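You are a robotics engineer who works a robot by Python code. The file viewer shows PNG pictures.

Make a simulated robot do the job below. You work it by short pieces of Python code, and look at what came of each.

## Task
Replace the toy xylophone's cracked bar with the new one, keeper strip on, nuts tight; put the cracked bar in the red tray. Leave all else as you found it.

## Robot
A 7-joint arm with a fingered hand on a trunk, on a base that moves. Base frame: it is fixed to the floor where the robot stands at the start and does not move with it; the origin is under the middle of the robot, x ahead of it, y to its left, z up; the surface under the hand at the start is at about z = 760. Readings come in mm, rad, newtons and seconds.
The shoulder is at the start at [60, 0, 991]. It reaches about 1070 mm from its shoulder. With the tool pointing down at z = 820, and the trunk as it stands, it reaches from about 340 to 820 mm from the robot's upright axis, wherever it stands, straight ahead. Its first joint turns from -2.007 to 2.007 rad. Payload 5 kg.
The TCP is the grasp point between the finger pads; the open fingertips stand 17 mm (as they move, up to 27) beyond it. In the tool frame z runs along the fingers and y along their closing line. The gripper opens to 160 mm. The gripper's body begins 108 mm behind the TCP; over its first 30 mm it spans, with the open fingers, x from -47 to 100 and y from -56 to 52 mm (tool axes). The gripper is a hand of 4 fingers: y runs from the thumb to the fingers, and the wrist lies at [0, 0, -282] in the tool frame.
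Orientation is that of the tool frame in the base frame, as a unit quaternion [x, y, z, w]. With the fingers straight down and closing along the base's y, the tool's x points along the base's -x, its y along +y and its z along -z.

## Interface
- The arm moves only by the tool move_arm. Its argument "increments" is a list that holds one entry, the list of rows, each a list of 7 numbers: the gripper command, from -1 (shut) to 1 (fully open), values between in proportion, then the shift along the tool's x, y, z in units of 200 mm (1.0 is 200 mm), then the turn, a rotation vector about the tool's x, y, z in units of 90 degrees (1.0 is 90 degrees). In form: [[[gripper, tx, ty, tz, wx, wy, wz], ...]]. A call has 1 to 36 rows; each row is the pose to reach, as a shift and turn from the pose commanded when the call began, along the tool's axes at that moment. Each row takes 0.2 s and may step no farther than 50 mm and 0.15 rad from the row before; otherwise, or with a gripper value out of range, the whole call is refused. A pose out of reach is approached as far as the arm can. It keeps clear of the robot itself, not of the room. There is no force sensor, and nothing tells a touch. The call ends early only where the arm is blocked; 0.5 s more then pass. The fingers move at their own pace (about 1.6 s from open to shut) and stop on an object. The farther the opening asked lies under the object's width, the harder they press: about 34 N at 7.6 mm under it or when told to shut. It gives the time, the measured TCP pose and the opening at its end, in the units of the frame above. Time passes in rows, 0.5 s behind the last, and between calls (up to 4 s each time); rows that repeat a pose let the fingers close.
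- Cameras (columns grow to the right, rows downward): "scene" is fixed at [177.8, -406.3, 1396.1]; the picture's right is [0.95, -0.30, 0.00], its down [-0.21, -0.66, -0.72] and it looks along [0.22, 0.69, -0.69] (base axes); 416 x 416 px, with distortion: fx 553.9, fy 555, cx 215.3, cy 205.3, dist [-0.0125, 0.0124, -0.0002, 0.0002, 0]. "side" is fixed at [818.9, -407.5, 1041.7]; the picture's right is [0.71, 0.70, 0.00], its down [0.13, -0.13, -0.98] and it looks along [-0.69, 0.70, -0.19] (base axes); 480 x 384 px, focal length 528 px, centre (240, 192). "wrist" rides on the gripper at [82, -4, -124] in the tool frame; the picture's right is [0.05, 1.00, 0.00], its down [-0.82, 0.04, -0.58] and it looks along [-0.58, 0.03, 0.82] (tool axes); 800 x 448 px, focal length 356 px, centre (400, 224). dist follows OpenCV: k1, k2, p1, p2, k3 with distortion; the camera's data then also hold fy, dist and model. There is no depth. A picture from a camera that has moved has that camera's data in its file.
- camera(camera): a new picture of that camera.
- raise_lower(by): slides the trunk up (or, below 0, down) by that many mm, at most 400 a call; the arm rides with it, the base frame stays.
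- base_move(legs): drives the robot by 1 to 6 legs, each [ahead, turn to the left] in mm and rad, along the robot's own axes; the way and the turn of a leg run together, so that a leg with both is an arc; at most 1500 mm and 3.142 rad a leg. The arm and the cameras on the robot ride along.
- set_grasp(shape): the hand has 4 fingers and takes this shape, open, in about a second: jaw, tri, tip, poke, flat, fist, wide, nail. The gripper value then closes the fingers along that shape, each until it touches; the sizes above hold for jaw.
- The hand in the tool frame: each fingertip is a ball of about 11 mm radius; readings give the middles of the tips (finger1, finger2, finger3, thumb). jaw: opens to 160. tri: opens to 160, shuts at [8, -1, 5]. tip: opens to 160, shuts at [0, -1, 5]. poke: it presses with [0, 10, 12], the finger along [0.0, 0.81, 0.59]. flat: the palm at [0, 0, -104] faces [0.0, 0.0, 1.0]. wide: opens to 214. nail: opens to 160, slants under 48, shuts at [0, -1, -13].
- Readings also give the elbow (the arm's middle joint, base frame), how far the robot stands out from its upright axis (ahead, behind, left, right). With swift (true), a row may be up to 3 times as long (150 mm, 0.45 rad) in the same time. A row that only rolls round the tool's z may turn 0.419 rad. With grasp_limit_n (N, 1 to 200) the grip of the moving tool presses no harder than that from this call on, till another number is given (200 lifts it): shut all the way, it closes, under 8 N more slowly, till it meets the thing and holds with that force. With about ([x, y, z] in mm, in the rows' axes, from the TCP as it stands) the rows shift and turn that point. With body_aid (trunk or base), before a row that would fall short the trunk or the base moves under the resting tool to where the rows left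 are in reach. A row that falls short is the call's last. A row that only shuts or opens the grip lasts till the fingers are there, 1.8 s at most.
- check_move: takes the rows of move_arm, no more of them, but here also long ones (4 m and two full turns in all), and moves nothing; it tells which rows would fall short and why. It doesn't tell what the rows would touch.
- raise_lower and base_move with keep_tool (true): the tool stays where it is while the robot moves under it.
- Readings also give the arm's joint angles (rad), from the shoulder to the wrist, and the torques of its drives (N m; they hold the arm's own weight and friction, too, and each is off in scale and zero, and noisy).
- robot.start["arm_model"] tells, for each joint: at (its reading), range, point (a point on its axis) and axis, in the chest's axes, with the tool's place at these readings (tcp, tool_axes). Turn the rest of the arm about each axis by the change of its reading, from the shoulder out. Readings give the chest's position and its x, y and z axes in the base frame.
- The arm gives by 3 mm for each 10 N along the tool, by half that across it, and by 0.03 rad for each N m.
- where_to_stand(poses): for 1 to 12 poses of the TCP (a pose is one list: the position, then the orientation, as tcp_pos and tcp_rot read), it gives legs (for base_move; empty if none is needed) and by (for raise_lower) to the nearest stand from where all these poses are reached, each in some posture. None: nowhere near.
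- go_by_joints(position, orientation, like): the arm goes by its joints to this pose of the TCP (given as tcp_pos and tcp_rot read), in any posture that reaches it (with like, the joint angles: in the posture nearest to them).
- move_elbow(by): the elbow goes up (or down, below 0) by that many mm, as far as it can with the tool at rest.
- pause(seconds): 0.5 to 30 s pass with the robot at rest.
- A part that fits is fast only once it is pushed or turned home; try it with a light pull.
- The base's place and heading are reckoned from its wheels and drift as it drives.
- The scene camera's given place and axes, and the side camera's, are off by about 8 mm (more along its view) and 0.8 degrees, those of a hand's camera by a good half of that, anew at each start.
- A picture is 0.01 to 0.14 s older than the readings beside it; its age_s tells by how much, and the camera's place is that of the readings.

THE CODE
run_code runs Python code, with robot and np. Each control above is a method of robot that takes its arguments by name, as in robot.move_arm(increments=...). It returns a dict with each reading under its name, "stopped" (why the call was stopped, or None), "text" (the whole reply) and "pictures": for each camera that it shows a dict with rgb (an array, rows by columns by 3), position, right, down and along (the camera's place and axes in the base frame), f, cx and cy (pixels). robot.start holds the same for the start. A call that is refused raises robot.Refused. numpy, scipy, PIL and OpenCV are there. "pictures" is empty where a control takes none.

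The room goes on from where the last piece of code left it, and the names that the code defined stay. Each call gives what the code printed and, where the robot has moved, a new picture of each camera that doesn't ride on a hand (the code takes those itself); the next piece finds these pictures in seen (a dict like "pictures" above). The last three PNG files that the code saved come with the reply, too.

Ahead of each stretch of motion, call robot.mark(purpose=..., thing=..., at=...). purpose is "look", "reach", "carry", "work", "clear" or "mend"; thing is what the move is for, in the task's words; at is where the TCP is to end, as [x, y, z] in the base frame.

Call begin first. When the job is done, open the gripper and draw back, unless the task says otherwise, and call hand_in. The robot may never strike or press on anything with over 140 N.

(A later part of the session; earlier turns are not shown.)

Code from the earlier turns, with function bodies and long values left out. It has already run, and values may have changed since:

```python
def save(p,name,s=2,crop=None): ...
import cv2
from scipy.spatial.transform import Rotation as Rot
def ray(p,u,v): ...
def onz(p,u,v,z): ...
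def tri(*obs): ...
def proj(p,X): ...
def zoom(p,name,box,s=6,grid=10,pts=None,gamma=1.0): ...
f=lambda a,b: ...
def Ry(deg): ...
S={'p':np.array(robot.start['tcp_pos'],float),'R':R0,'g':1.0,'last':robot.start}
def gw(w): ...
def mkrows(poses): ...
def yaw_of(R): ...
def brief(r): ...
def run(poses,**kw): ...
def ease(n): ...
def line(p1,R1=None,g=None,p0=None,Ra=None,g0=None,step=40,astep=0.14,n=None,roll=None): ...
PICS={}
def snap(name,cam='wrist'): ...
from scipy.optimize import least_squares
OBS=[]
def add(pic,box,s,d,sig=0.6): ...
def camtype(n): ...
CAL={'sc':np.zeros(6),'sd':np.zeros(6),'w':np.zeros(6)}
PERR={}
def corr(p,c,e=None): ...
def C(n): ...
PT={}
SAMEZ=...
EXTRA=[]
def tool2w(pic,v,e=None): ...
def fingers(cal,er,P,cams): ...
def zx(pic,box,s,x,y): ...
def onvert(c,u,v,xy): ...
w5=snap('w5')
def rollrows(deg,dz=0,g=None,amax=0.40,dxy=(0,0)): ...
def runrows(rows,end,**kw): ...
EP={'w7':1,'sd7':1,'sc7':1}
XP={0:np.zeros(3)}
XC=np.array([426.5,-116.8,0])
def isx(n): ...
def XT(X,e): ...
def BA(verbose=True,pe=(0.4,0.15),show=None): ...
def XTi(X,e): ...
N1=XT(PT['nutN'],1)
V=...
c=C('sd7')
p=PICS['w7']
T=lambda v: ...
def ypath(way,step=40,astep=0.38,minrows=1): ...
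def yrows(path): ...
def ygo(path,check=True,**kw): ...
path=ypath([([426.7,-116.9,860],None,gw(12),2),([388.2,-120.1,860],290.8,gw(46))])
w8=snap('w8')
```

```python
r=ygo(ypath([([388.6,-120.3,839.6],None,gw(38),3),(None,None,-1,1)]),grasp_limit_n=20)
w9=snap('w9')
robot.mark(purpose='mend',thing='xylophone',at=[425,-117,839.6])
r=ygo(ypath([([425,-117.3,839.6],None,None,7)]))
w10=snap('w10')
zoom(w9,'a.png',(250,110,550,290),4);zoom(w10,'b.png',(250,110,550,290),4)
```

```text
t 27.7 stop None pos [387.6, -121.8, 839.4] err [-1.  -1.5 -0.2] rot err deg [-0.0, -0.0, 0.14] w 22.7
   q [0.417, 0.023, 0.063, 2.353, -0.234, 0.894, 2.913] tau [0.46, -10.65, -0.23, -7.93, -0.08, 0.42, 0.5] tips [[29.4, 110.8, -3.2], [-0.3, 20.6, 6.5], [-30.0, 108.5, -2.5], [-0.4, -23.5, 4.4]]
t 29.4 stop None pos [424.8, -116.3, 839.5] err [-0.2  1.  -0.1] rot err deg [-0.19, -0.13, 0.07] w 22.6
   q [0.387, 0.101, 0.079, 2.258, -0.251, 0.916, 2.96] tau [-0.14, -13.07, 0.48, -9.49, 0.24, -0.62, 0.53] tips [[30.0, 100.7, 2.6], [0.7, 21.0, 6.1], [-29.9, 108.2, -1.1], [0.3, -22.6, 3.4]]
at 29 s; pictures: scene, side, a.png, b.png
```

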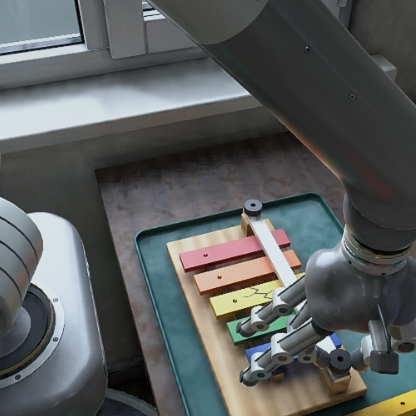

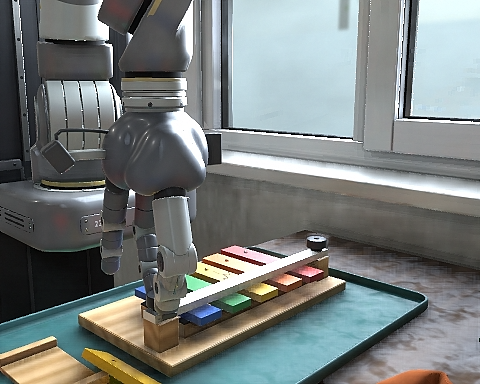

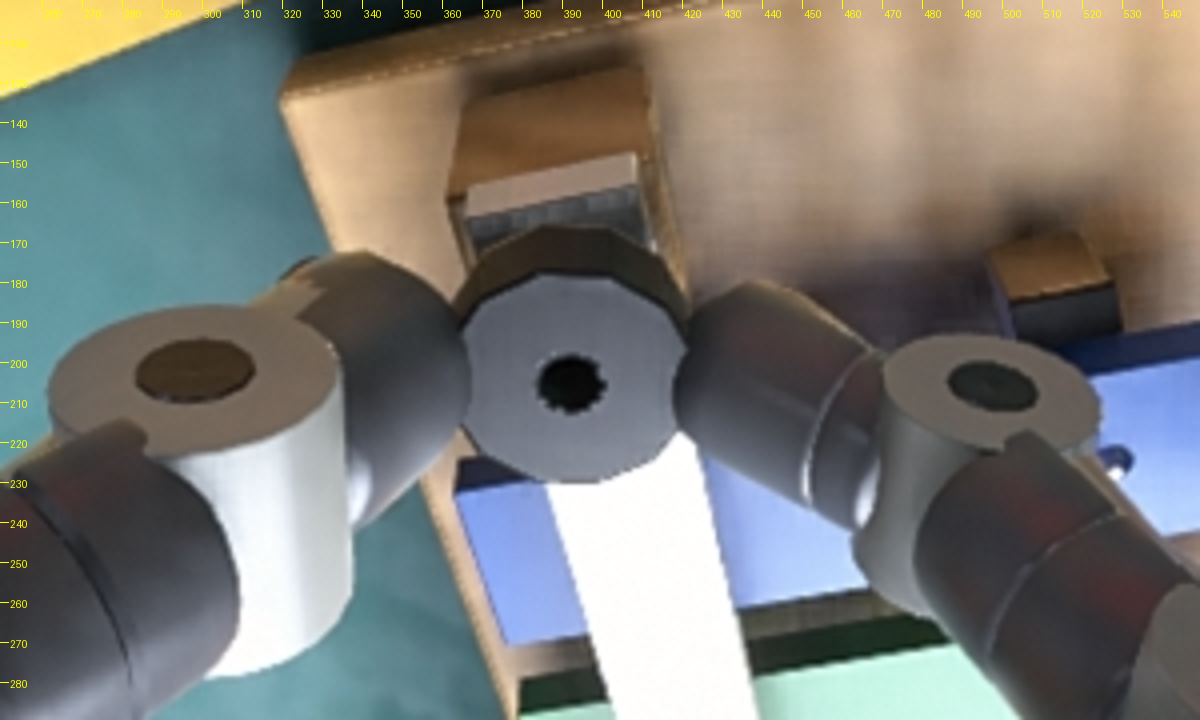

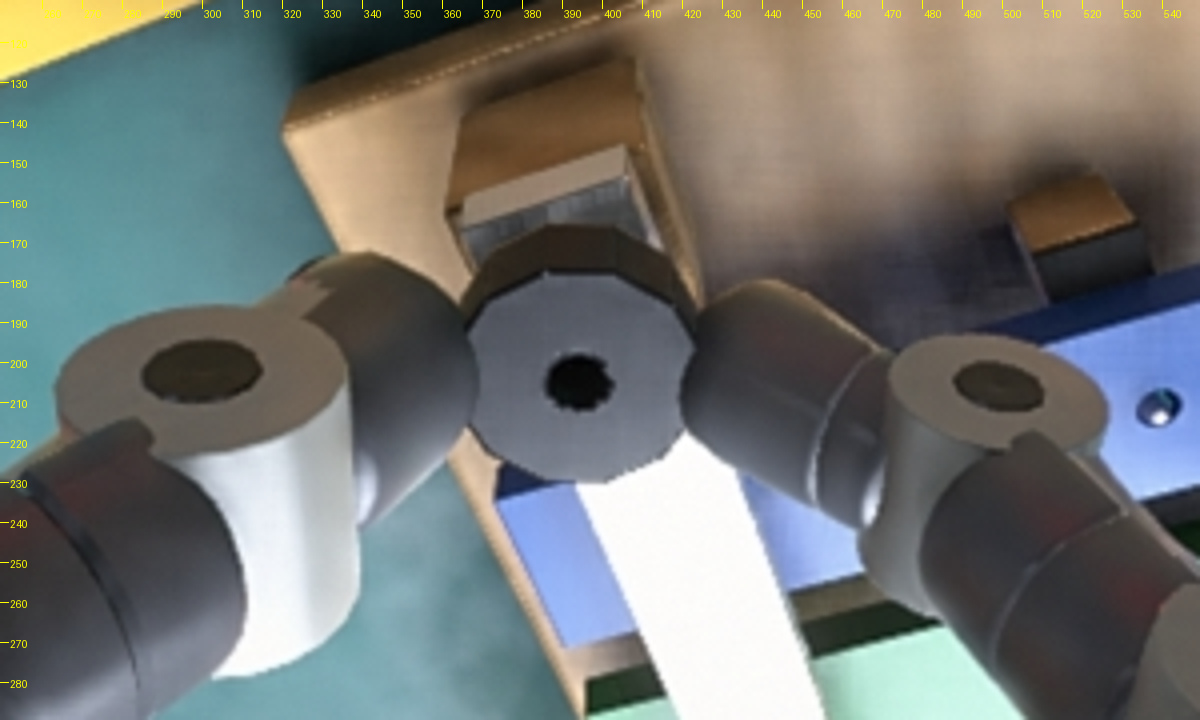

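```python
robot.mark(purpose='work',thing='near nut',at=[425,-117,841])
r=ygo(ypath([([425,-117.3,840.0],222,None)],astep=0.3))
w11=snap('w11');sd11=snap('sd11','side')
c=C('sd11');p=w11
T=lambda v:p['tcp']+p['rot'].apply(v)
pts=[T([0,y,z]) for y in (-23,21) for z in (5,17,21)]
zoom(sd11,'a.png',(115,260,215,335),14,pts=pts);zoom(w11,'b.png',(250,110,550,290),4)
print([np.round(v[2],1) for v in pts])
```

```text
t 31.0 stop None pos [424.0, -117.8, 839.7] err [-1.  -0.5 -0.3] rot err deg [-0.08, -0.21, 0.31] w 22.6
   q [0.447, 0.103, 0.138, 2.257, -0.258, 0.918, 1.768] tau [0.48, -12.76, 0.29, -9.59, 0.04, -0.65, 0.47] tips [[29.4, 93.9, 4.0], [0.7, 21.0, 6.1], [-29.9, 108.2, -1.1], [0.3, -22.6, 3.4]]
[np.float64(834.7), np.float64(822.7), np.float64(818.7), np.float64(834.7), np.float64(822.7), np.float64(818.7)]
at 31 s; pictures: scene, side, a.png, b.png
```

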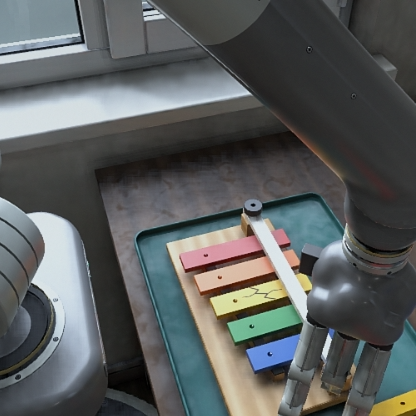

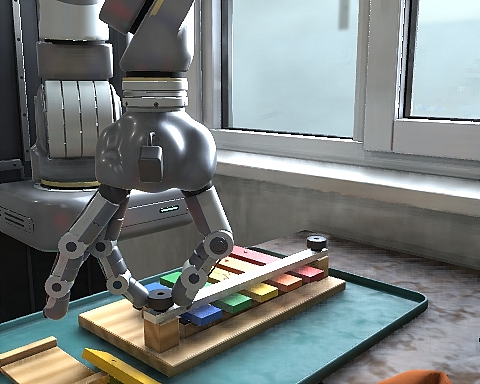

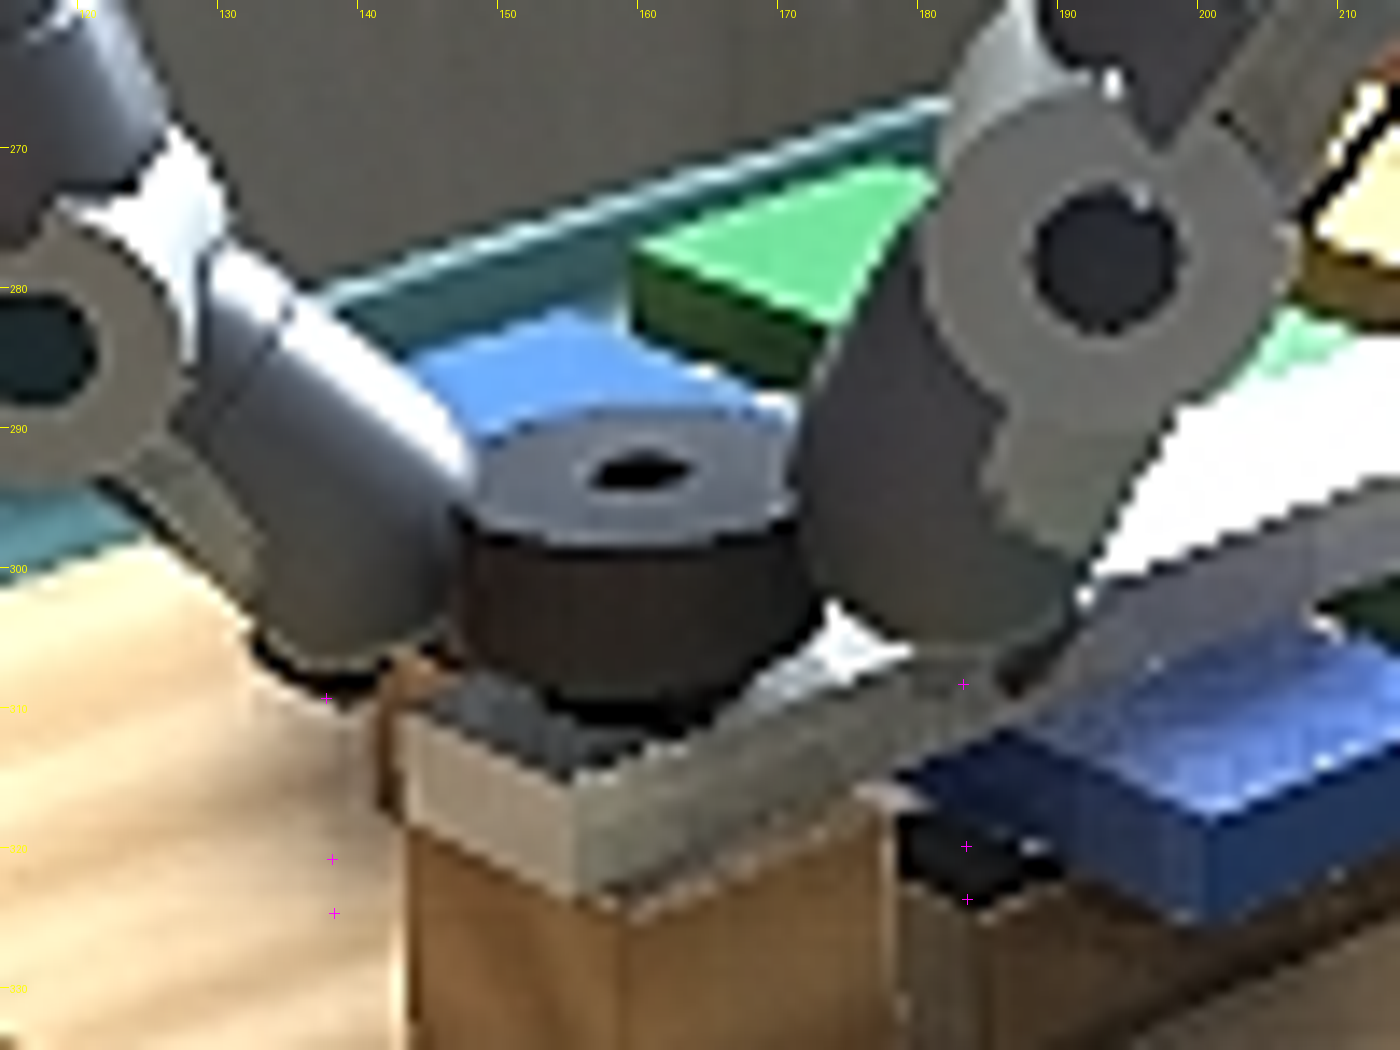

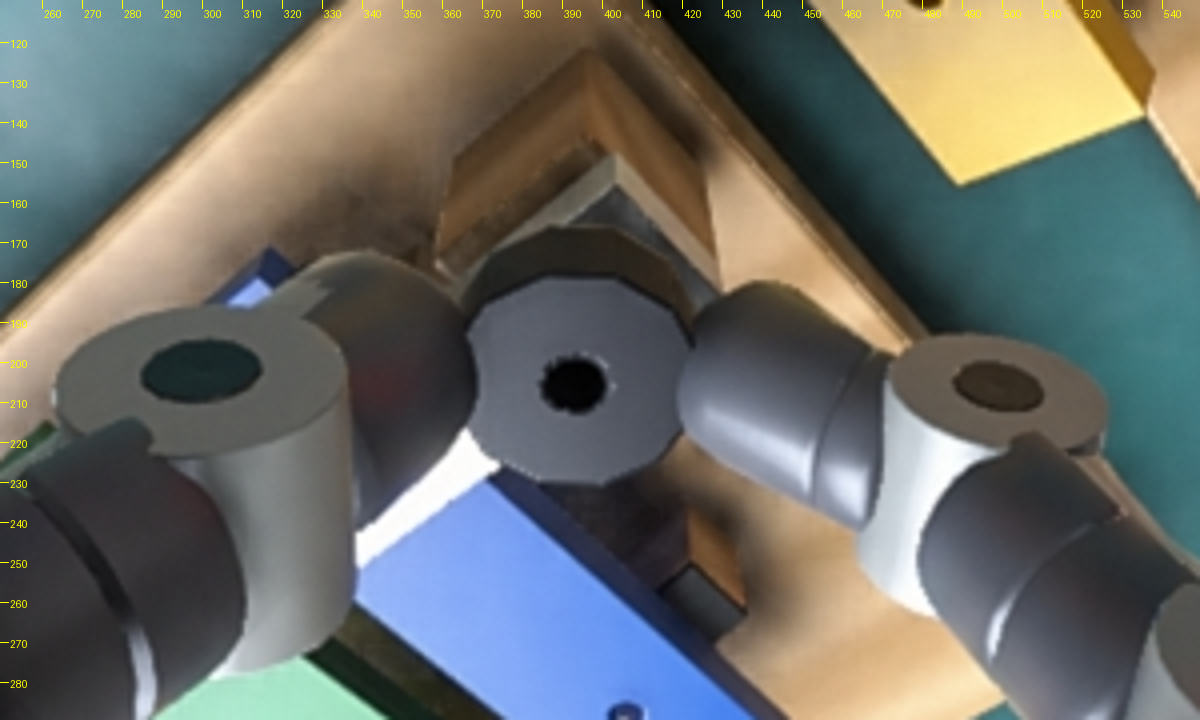

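```python
def nutfind(p,guess=(393,205),rad=9):
    a=p['rgb'].astype(float).mean(2);u0,v0=map(int,map(round,guess))
    W=a[v0-14:v0+15,u0-14:u0+15]; ring=np.median(np.r_[W[0,8:-8],W[-1,8:-8],W[8:-8,0],W[8:-8,-1]])
    m=(W<(ring+W.min())/2).astype(np.uint8)
    ys,xs=np.nonzero(m)
    return np.array([u0-14+(xs.min()+xs.max())/2,v0-14+(ys.min()+ys.max())/2]),m.sum()
r=ygo(ypath([([425,-117.3,840.8],70,None)],astep=0.3))
w12=snap('w12');print(nutfind(w11),nutfind(w12))
u,n=nutfind(w12)
if r['gripper_width']>21 and np.linalg.norm(u-nutfind(w11)[0])<4:
    r=ygo(ypath([([425,-117.3,841.4],-44,None)],astep=0.3))
    w13=snap('w13');print(nutfind(w13));sd13=snap('sd13','side')
    zoom(w13,'b.png',(250,110,550,290),4)
zoom(w12,'a.png',(250,110,550,290),4)
```

```text
t 34.0 stop None pos [426.0, -117.4, 840.2] err [ 1.  -0.1 -0.6] rot err deg [-0.12, 0.23, 0.21] w 22.6
   q [0.579, 0.103, 0.276, 2.257, -0.274, 0.915, -0.869] tau [0.26, -13.35, 0.24, -8.83, 0.04, 0.03, 0.52] tips [[29.4, 93.9, 4.0], [0.5, 19.6, 5.7], [-29.9, 108.2, -1.1], [-0.2, -23.0, 3.5]]
(array([393. , 205.5]), np.uint64(171)) (array([393.5, 204. ]), np.uint64(159))
t 36.2 stop None pos [424.2, -117.4, 840.1] err [-0.8 -0.1 -1.3] rot err deg [-0.15, 0.06, -0.16] w 22.6
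   q [0.764, 0.113, 0.475, 2.255, -0.316, 0.923, -2.827] tau [0.95, -13.02, 0.42, -9.09, -0.08, 0.14, 0.46] tips [[29.4, 93.9, 4.0], [-0.1, 20.2, 6.1], [-29.9, 108.2, -1.1], [-0.2, -23.0, 3.5]]
(array([394.5, 204.5]), np.uint64(165))
at 36 s; pictures: scene, side, b.png, a.png
```

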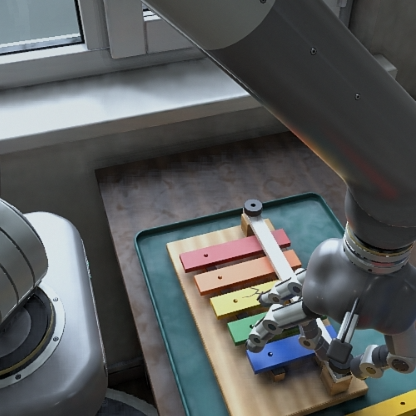

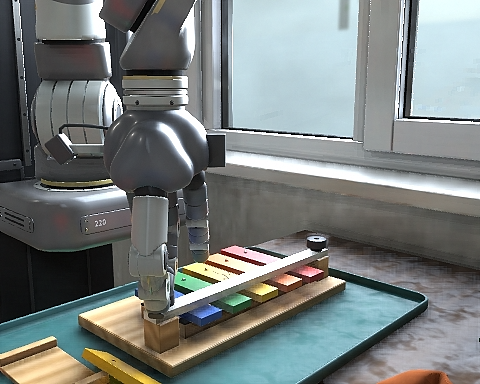

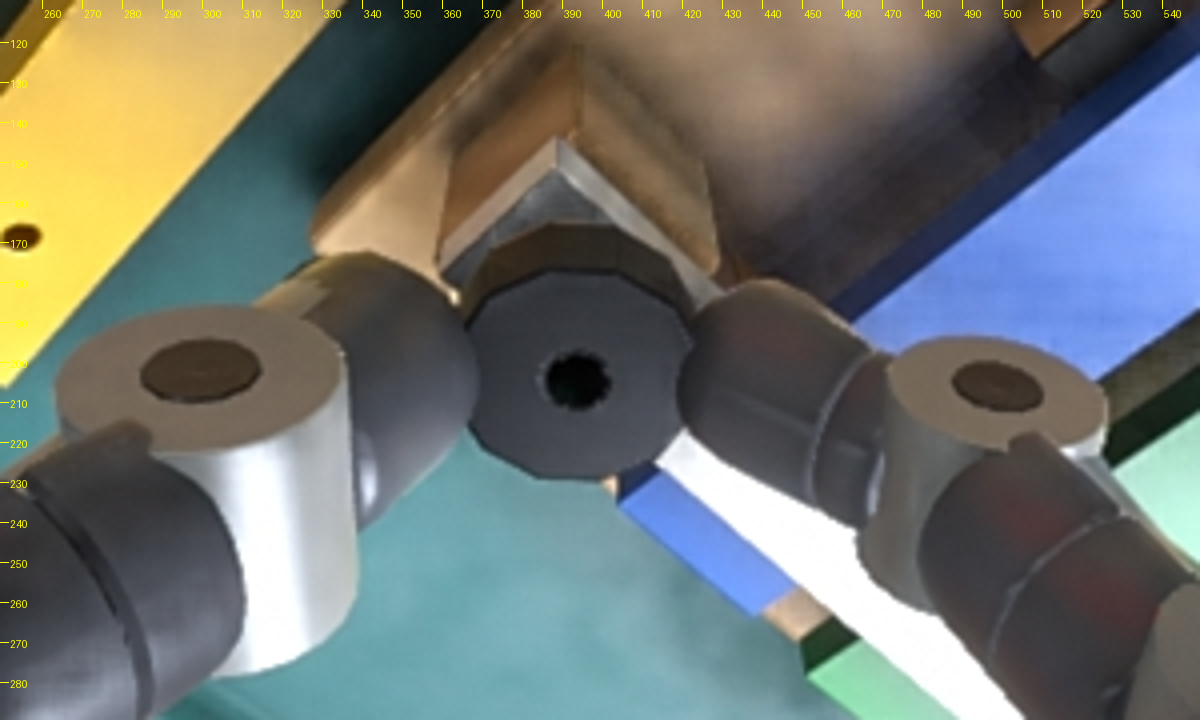

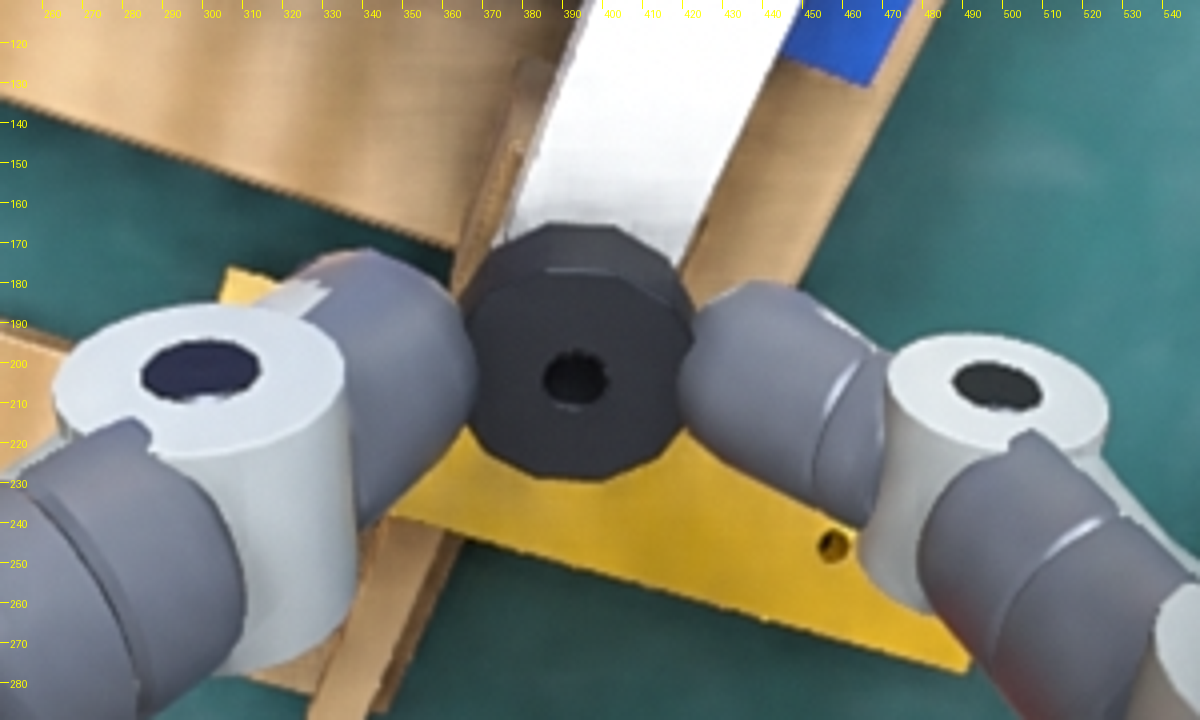

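```python
def prof(deg,amax):
    a=abs(np.radians(deg)); n=max(1,int(np.ceil(a/amax+1.0)))
    if n<4: 
        n=max(1,int(np.ceil(a/amax))); return np.arange(1,n+1)/n
    w=np.ones(n);w[0]=w[-1]=0.5
    return np.cumsum(w)/w.sum()
def rollpath(p0,y0,y1,dz,g,amax):
    return [(np.array(p0,float)+[0,0,dz*s],y0+(y1-y0)*s,g) for s in prof(y1-y0,amax)]
p=S['p'].copy()
path=[(p,S['yaw'],gw(42))]+rollpath(p,S['yaw'],286,-1.0,gw(42),0.41)
r=ygo(path)
w14=snap('w14');sd14=snap('sd14','side');sc14=snap('sc14','scene')
zoom(w14,'a.png',(280,100,560,270),5);zoom(w14,'b.png',(0,0,800,448),2,grid=50)
```

```text
t 41.6 stop None pos [425.5, -116.2, 839.5] err [ 0.5  1.1 -0.9] rot err deg [-0.14, 0.18, 0.1] w 42.0
   q [0.407, 0.099, 0.101, 2.258, -0.257, 0.916, 2.885] tau [0.29, -12.46, -0.15, -7.48, 0.01, 0.2, 0.53] tips [[29.9, 125.4, -15.2], [0.2, 31.0, 6.1], [-30.3, 123.9, -15.1], [0.4, -33.7, 3.8]]
at 42 s; pictures: scene, side, a.png, b.png
```

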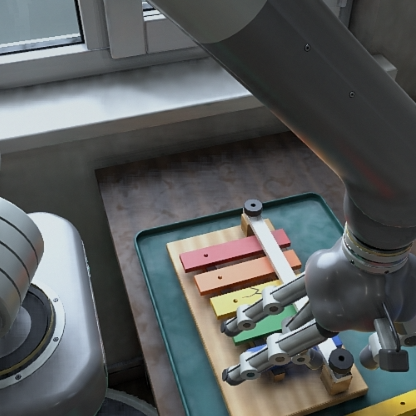

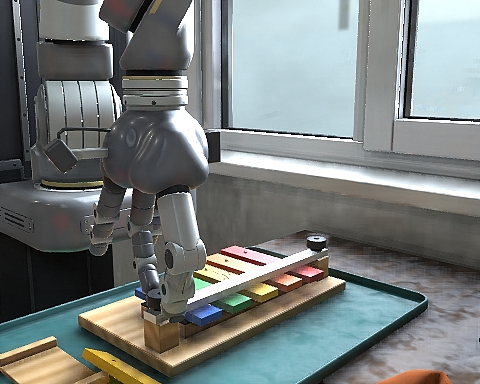

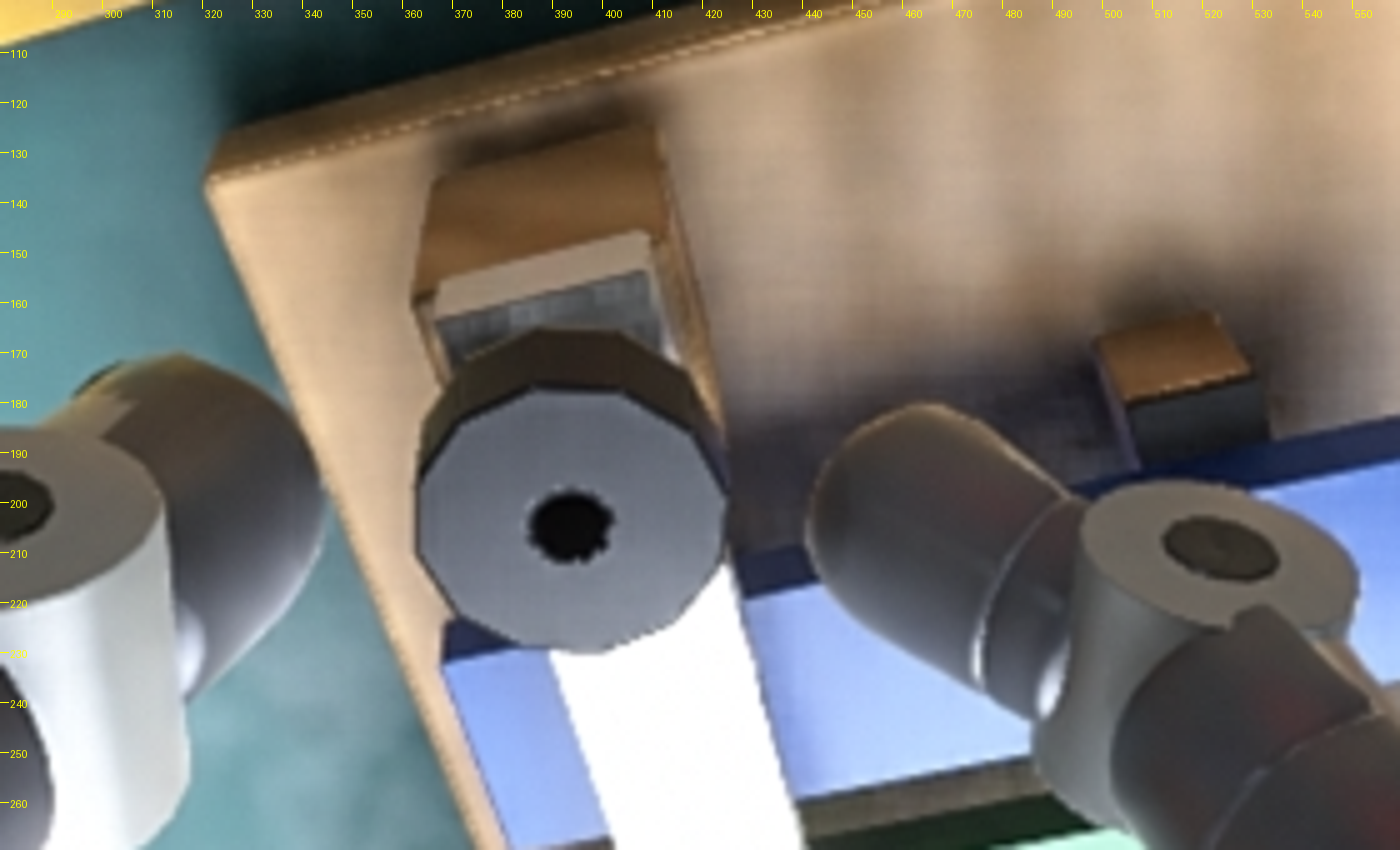

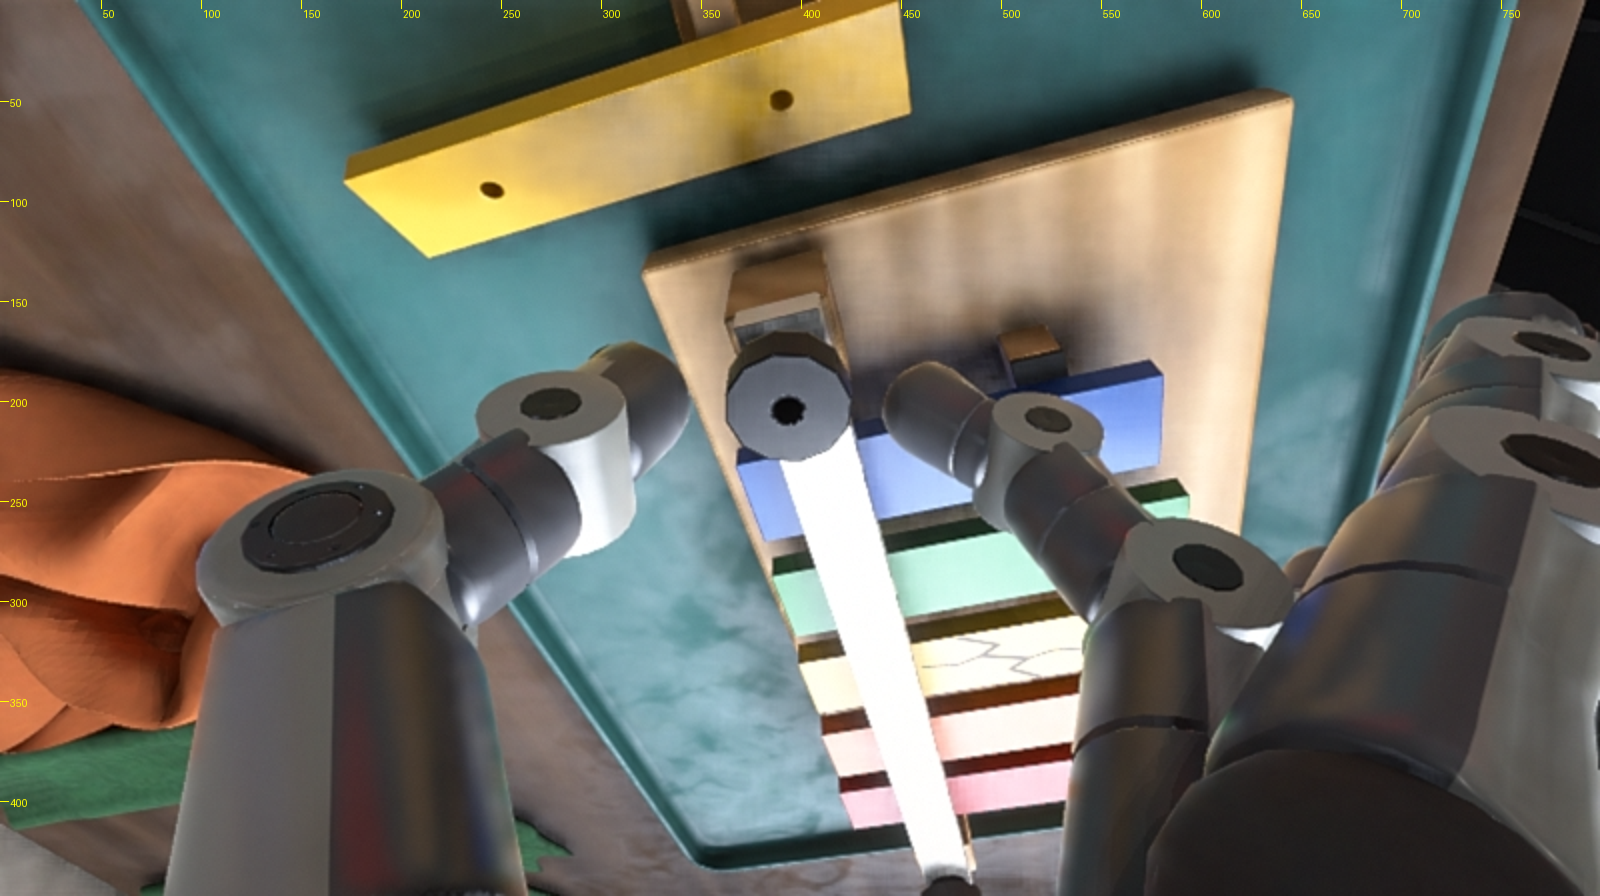

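```python
add('w14',(280,100),5,dict(base_pm=(206,186),S_pm=(435,320),S_mm=(647,269),Bpm=(443,664)))
add('w14',(0,0),2,dict(n_pm=(344,182),n_pp=(429,258),nh_p=(491.5,190),nh_m=(781.5,100),n_mp=(911,113),base_mm=(1293,101),Bmm=(1163,376),Bmp=(1161,464),Bpp=(763,540),Gpm=(773,575),Gmm=(1189,495),Ypm=(799,664)),sig=0.8)
add('w8',(0,0),2,dict(n_pm=(279,250),n_pp=(367,306),nh_p=(408.5,244.5),nh_m=(643,146),n_mp=(765,144),n_mm=(724,54),base_mm=(1252,105),Bmm=(1126,352),Bpm=(733,427),base_pm=(652,245),nutF=(924,877),Gpm=(762,535),Ypm=(785,621)),sig=0.8)
EP.update({'w14':2,'w8':1});XP[2]=np.array([-1,0,1.])
BA(show=['nutN','nutF','S_pm','Ypm','pinY'])
for e,pic,b,s,xy in [(2,'w14',(280,100),5,(571,526)),(1,'w7',(350,20),6,(660,738)),(0,'w3',(280,100),6,(694,473))]:
    print(pic,onvert(*zx(pic,b,s,*xy),XT(PT['nutN'],e)),XT(PT['nutN'],e))
```

```text
sc [2.71, -7.9, 10.16, 0.43, 0.13, -0.31] sd [3.53, 2.83, 2.46, 0.21, 0.28, 0.22]
sd [2.29, 6.07, -10.4, -0.7, -0.04, -0.11] sd [2.44, 1.91, 1.93, 0.15, 0.25, 0.13]
w [1.54, 0.73, -1.05, -0.07, 0.35, 0.21] sd [0.63, 0.67, 0.89, 0.1, 0.16, 0.18]
epoch 1 [-38.17, -3.2, -6.22] [0.23, 0.22, 0.09]
epoch 2 [-2.35, 0.14, 0.65] [0.29, 0.27, 0.18]
S_pm [ 436.5 -130.7  818.3] [0.4 0.4 1.1]
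Ypm [454.6   3.  805.3] [0.5 0.5 1.1]
nutF [422.3 151.8 834.4] [1.  1.  1.1]
nutN [ 426.4 -116.9  834.3] [0.3 0.3 1.1]
pinY [347.5  16.4 806.2] [0.6 0.6 1.2]
rms 0.5533252525101768 [('sd7', 'base_pm', [-0.2, -1.5]), ('w2', 'base_pm', [-1.3, -0.8])]
{'w5': [0.25, 0.98, -0.08, 0.07, -0.12, 0.0], 'w7': [0.64, -0.86, 0.35, -0.09, -0.05, -0.01], 'w14': [-0.76, 0.18, -0.05, -0.05, 0.04, 0.01], 'w8': [-0.02, -0.1, 0.2, 0.01, 0.01, 0.01]}
w14 [ 424.9 -117.   835.8] [ 424.  -116.8  834.3]
w7 [ 388.4 -120.2  834.6] [ 388.2 -120.1  834.3]
w3 [ 426.4 -116.9  834.3] [ 426.4 -116.9  834.3]
at 42 s; pictures: none, as the robot has not moved
```

```python
def stroke(p,y1,dz,amax=0.36,lim=20):
    p=np.array(p,float)
    path=[]
    if np.linalg.norm(p-S['p'])>0.3: path.append((p,S['yaw'],S['g']))
    else: p=S['p'].copy()
    path+=[(p,S['yaw'],-1.0)]+rollpath(p,S['yaw'],y1,dz,-1.0,amax)
    return ygo(path,grasp_limit_n=lim)
def back(y1,dz,w=42):
    p=S['p'].copy()
    return ygo([(p,S['yaw'],gw(w))]+rollpath(p,S['yaw'],y1,dz,gw(w),0.41))
r=stroke(S['p'],-44,1.15)
w15=snap('w15');print(nutfind(w15))
zoom(w15,'a.png',(280,100,560,270),4)
if r['gripper_width']>21:
    r=back(286,-1.15)
    w16=snap('w16');sd16=snap('sd16','side')
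    zoom(w16,'b.png',(280,100,560,270),5)
```

```text
t 46.3 stop None pos [425.1, -116.8, 840.5] err [ 0.1  0.5 -1. ] rot err deg [-0.11, -0.04, -0.05] w 22.1
   q [0.819, 0.113, 0.527, 2.257, -0.319, 0.918, -2.82] tau [0.9, -10.79, 0.68, -7.7, 0.15, 0.36, 0.49] tips [[29.7, 97.7, 4.2], [0.1, 20.9, 6.2], [-29.8, 94.9, 5.3], [-0.1, -23.3, 4.4]]
(array([395.5, 205.5]), np.uint64(164))
t 51.1 stop None pos [425.1, -117.1, 840.2] err [ 0.1  0.2 -0.2] rot err deg [-0.14, 0.18, 0.26] w 41.7
   q [0.309, 0.101, -0.002, 2.257, -0.246, 0.918, 2.873] tau [0.58, -12.73, 0.05, -7.6, -0.12, 0.16, 0.48] tips [[30.3, 119.3, -10.4], [0.3, 32.6, 6.0], [-30.2, 123.6, -14.8], [-0.2, -34.1, 4.1]]
at 51 s; pictures: scene, side, a.png, b.png
```

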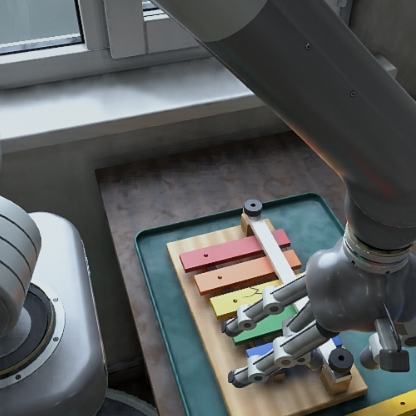

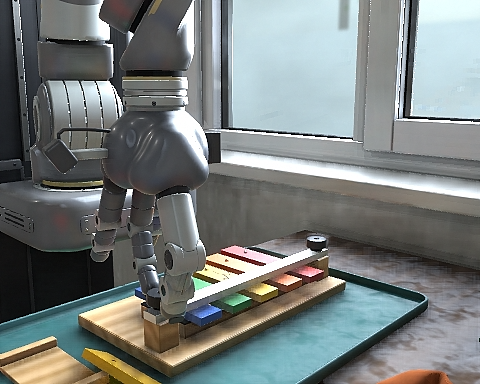

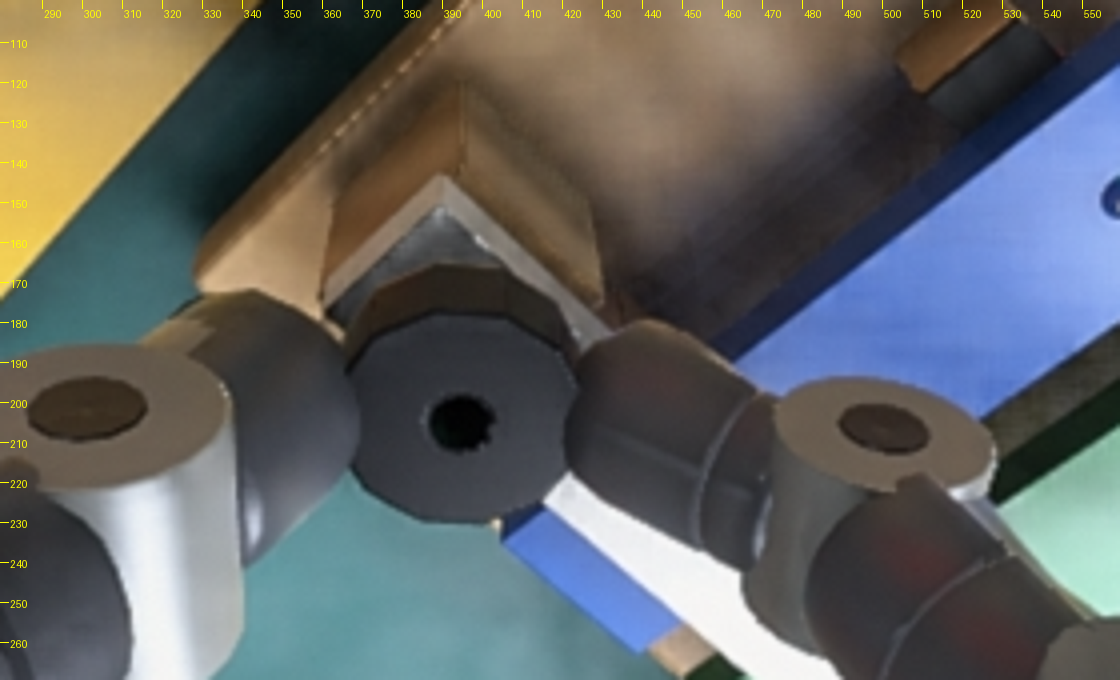

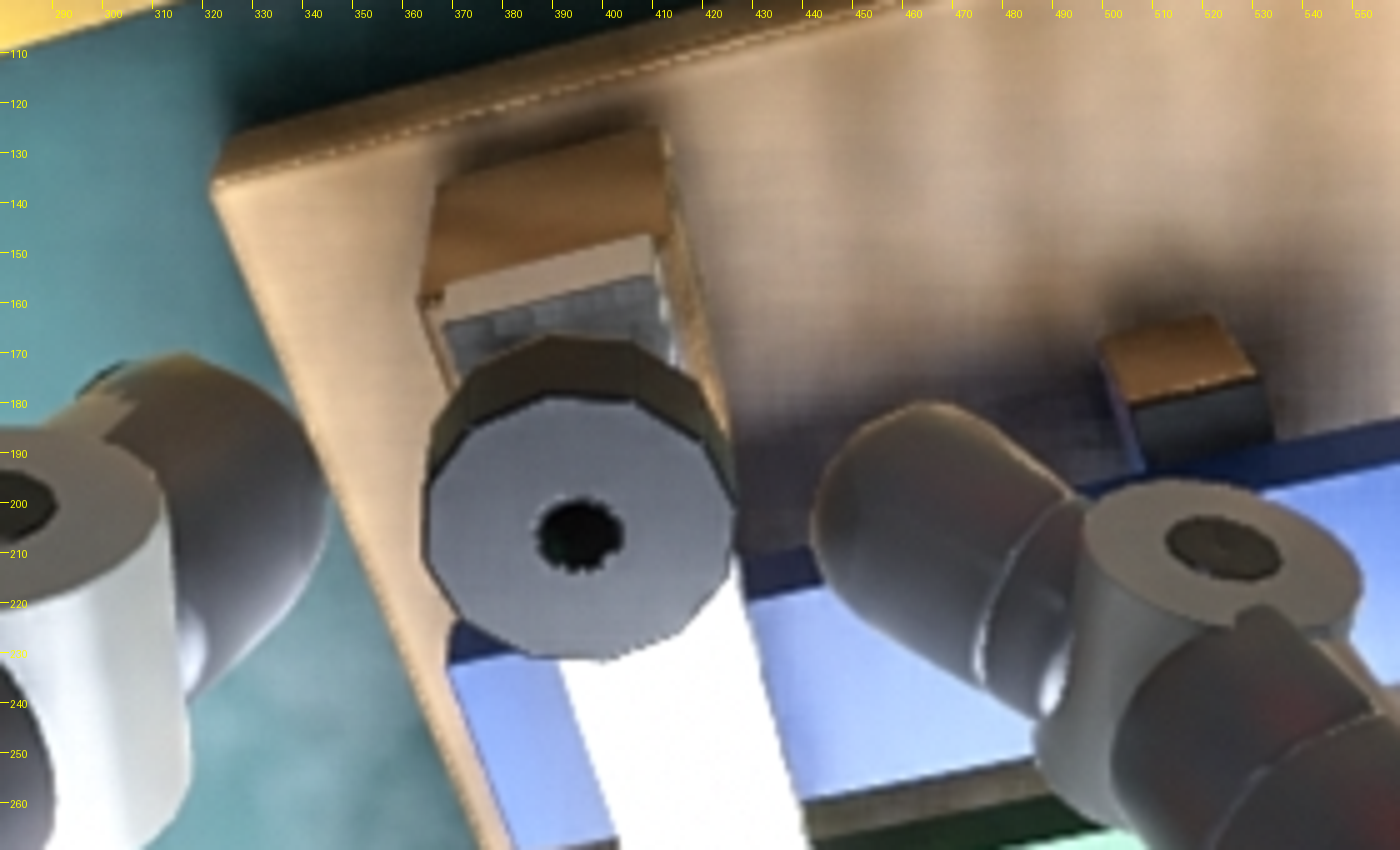

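```python
def stroke(p,y1,dz,pull=0,amax=0.36,lim=20):
    p=np.array(p,float)
    path=[]
    if np.linalg.norm(p-S['p'])>0.3: path.append((p,S['yaw'],S['g']))
    else: p=S['p'].copy()
    path+=[(p,S['yaw'],-1.0)]+rollpath(p,S['yaw'],y1,dz,-1.0,amax)
    if pull: path+=[(path[-1][0]+[0,0,pull],y1,-1.0)]
    return ygo(path,grasp_limit_n=lim)
def shift(a,b,box):
    A=cv2.cvtColor(a['rgb'].astype(np.uint8),cv2.COLOR_RGB2GRAY).astype(np.float32);B=cv2.cvtColor(b['rgb'].astype(np.uint8),cv2.COLOR_RGB2GRAY).astype(np.float32)
    x0,y0,x1,y1=box;m=16;k=4
    T=cv2.resize(A[y0:y1,x0:x1],None,fx=k,fy=k,interpolation=cv2.INTER_CUBIC);I=cv2.resize(B[y0-m:y1+m,x0-m:x1+m],None,fx=k,fy=k,interpolation=cv2.INTER_CUBIC)
    R=cv2.matchTemplate(I,T,cv2.TM_CCOEFF_NORMED);_,q,_,l=cv2.minMaxLoc(R)
    return np.round(np.array(l)/k-m,2).tolist(),round(q,2)
r=stroke(S['p'],-44,1.15,pull=2.5)
w17=snap('w17');sd17=snap('sd17','side')
for a,b in [(w13,w15),(w15,w17)]:
    print('strip',shift(a,b,(370,138,410,162)),'nut',shift(a,b,(372,182,416,224)))
zoom(w17,'a.png',(280,100,560,270),4)
zoom(sd17,'b.png',(115,260,215,335),10)
```

```text
t 56.3 stop None pos [424.6, -117.6, 842.2] err [-0.4 -0.3 -1.8] rot err deg [-0.06, -0.15, 0.06] w 23.1
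   q [0.723, 0.105, 0.426, 2.255, -0.3, 0.925, -2.84] tau [0.05, -13.45, 0.19, -9.07, -0.11, 0.17, 0.52] tips [[29.7, 94.5, 5.8], [0.4, 21.6, 5.9], [-30.1, 94.8, 3.4], [0.1, -22.7, 4.0]]
strip ([1.0, -0.75], 0.91) nut ([1.0, 0.5], 0.98)
strip ([0.0, 0.5], 0.93) nut ([0.25, 1.75], 0.98)
at 56 s; pictures: scene, side, a.png, b.png
```

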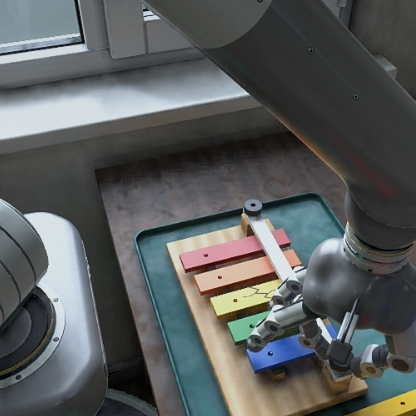

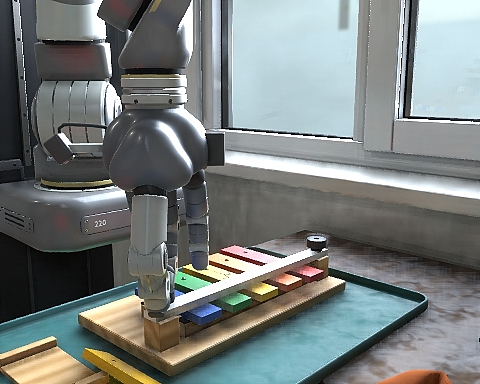

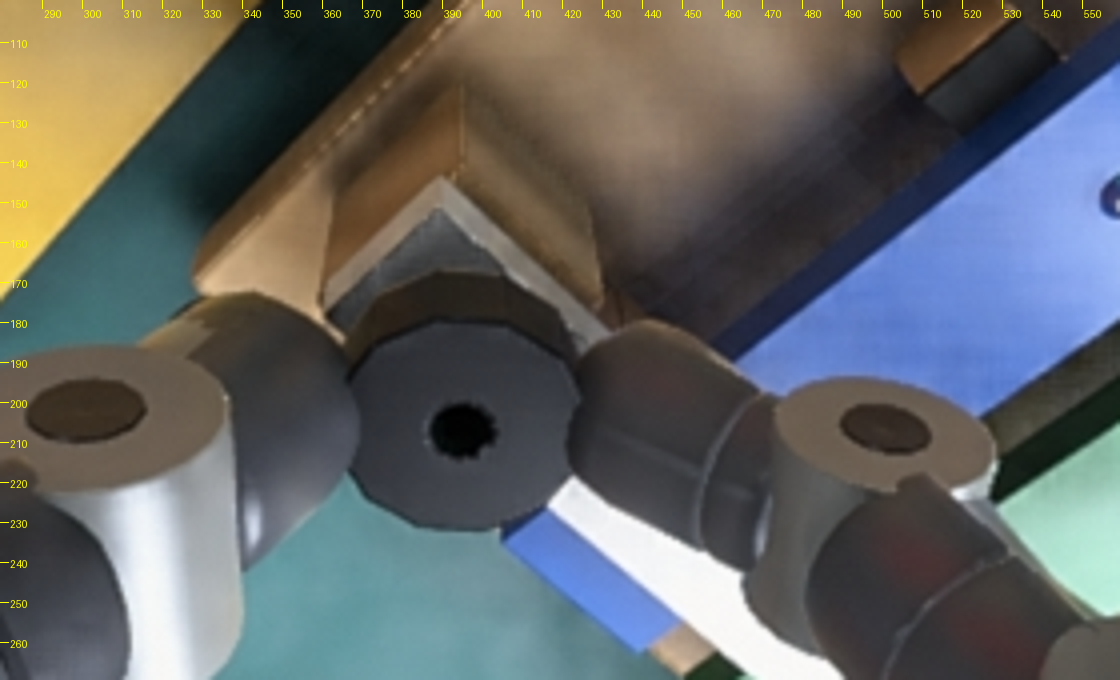

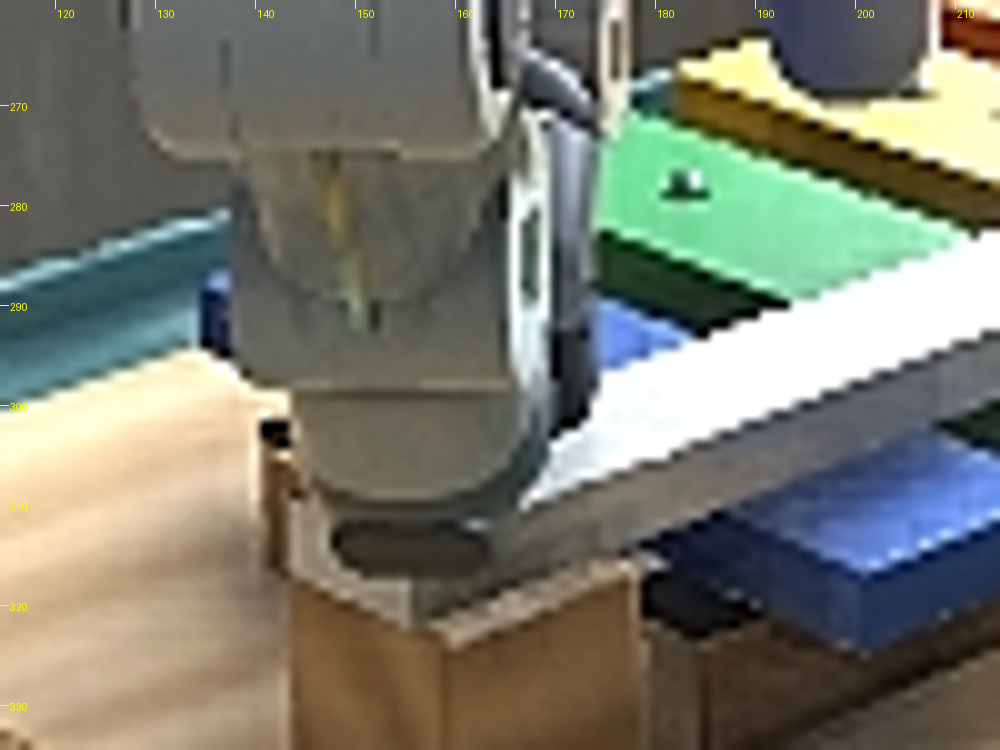

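```python
def back(y1,z1,zopen=None,w=42):
    p=S['p'].copy();path=[]
    if zopen is not None:
        p[2]=zopen;path.append((p.copy(),S['yaw'],S['g']))
    path+=[(p.copy(),S['yaw'],gw(w))]+rollpath(p,S['yaw'],y1,z1-p[2],gw(w),0.41)
    return ygo(path)
prev=w17;z0=840.4;k=0;ENDS=[w13,w15,w17];pull=2.5
for k in range(2):
    z0+=0.0 if k==0 else 0.9
    back(286,z0,zopen=S['p'][2]-pull)
    pull=1.5
    r=stroke(S['p'],-44,1.0,pull=pull)
    w=snap('wn%d'%len(ENDS));ENDS.append(w)
    a,qa=shift(prev,w,(370,138,410,162));b,qb=shift(prev,w,(372,182,416,224))
    print('REL',b[1]-a[1],a,qa,b,qb,nutfind(w));prev=w
    if not(0.6<b[1]-a[1]<2.0) or r['gripper_width']<21 or qa<0.8: break
zoom(w,'a.png',(280,100,560,270),4)
```

```text
t 61.2 stop None pos [424.4, -117.0, 839.9] err [-0.6  0.3 -0.5] rot err deg [-0.0, -0.0, 0.42] w 41.3
   q [0.326, 0.101, 0.017, 2.257, -0.243, 0.913, 2.88] tau [0.86, -12.49, -0.22, -7.87, 0.03, 0.26, 0.46] tips [[30.3, 121.7, -13.4], [0.1, 31.2, 6.2], [-29.8, 119.0, -10.2], [-0.1, -33.0, 3.5]]
t 66.2 stop None pos [424.9, -117.4, 842.4] err [-0.1 -0.1 -0.5] rot err deg [-0.02, -0.26, 0.06] w 22.8
   q [0.747, 0.108, 0.452, 2.258, -0.302, 0.916, -2.838] tau [0.22, -13.81, 0.1, -9.39, -0.04, 0.06, 0.51] tips [[30.0, 103.2, 1.2], [-0.1, 20.7, 6.6], [-29.4, 95.7, 4.0], [0.0, -23.4, 4.1]]
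REL 1.25 [0.5, -0.75] 0.91 [0.25, 0.5] 0.98 (array([395.5, 207.5]), np.uint64(165))
t 71.2 stop None pos [425.1, -117.0, 842.2] err [0.1 0.3 0.9] rot err deg [-0.18, -0.14, 0.01] w 40.6
   q [0.367, 0.099, 0.058, 2.255, -0.248, 0.92, 2.873] tau [0.65, -13.07, 0.09, -7.77, -0.05, 0.32, 0.48] tips [[29.9, 122.8, -13.2], [0.0, 31.5, 7.1], [-29.5, 124.5, -15.4], [-0.6, -32.6, 4.3]]
t 76.2 stop None pos [426.5, -117.5, 843.7] err [ 1.5 -0.2 -0.1] rot err deg [-0.15, 0.06, -0.31] w 22.8
   q [0.77, 0.106, 0.476, 2.253, -0.312, 0.927, -2.834] tau [0.13, -11.31, 0.28, -8.34, -0.12, 0.13, 0.52] tips [[30.6, 95.0, 4.9], [-0.3, 21.1, 5.9], [-30.9, 94.8, 5.0], [0.1, -23.0, 2.9]]
REL 2.25 [1.0, -2.0] 0.92 [0.25, 0.25] 0.98 (array([396., 208.]), np.uint64(167))
at 76 s; pictures: scene, side, a.png
```

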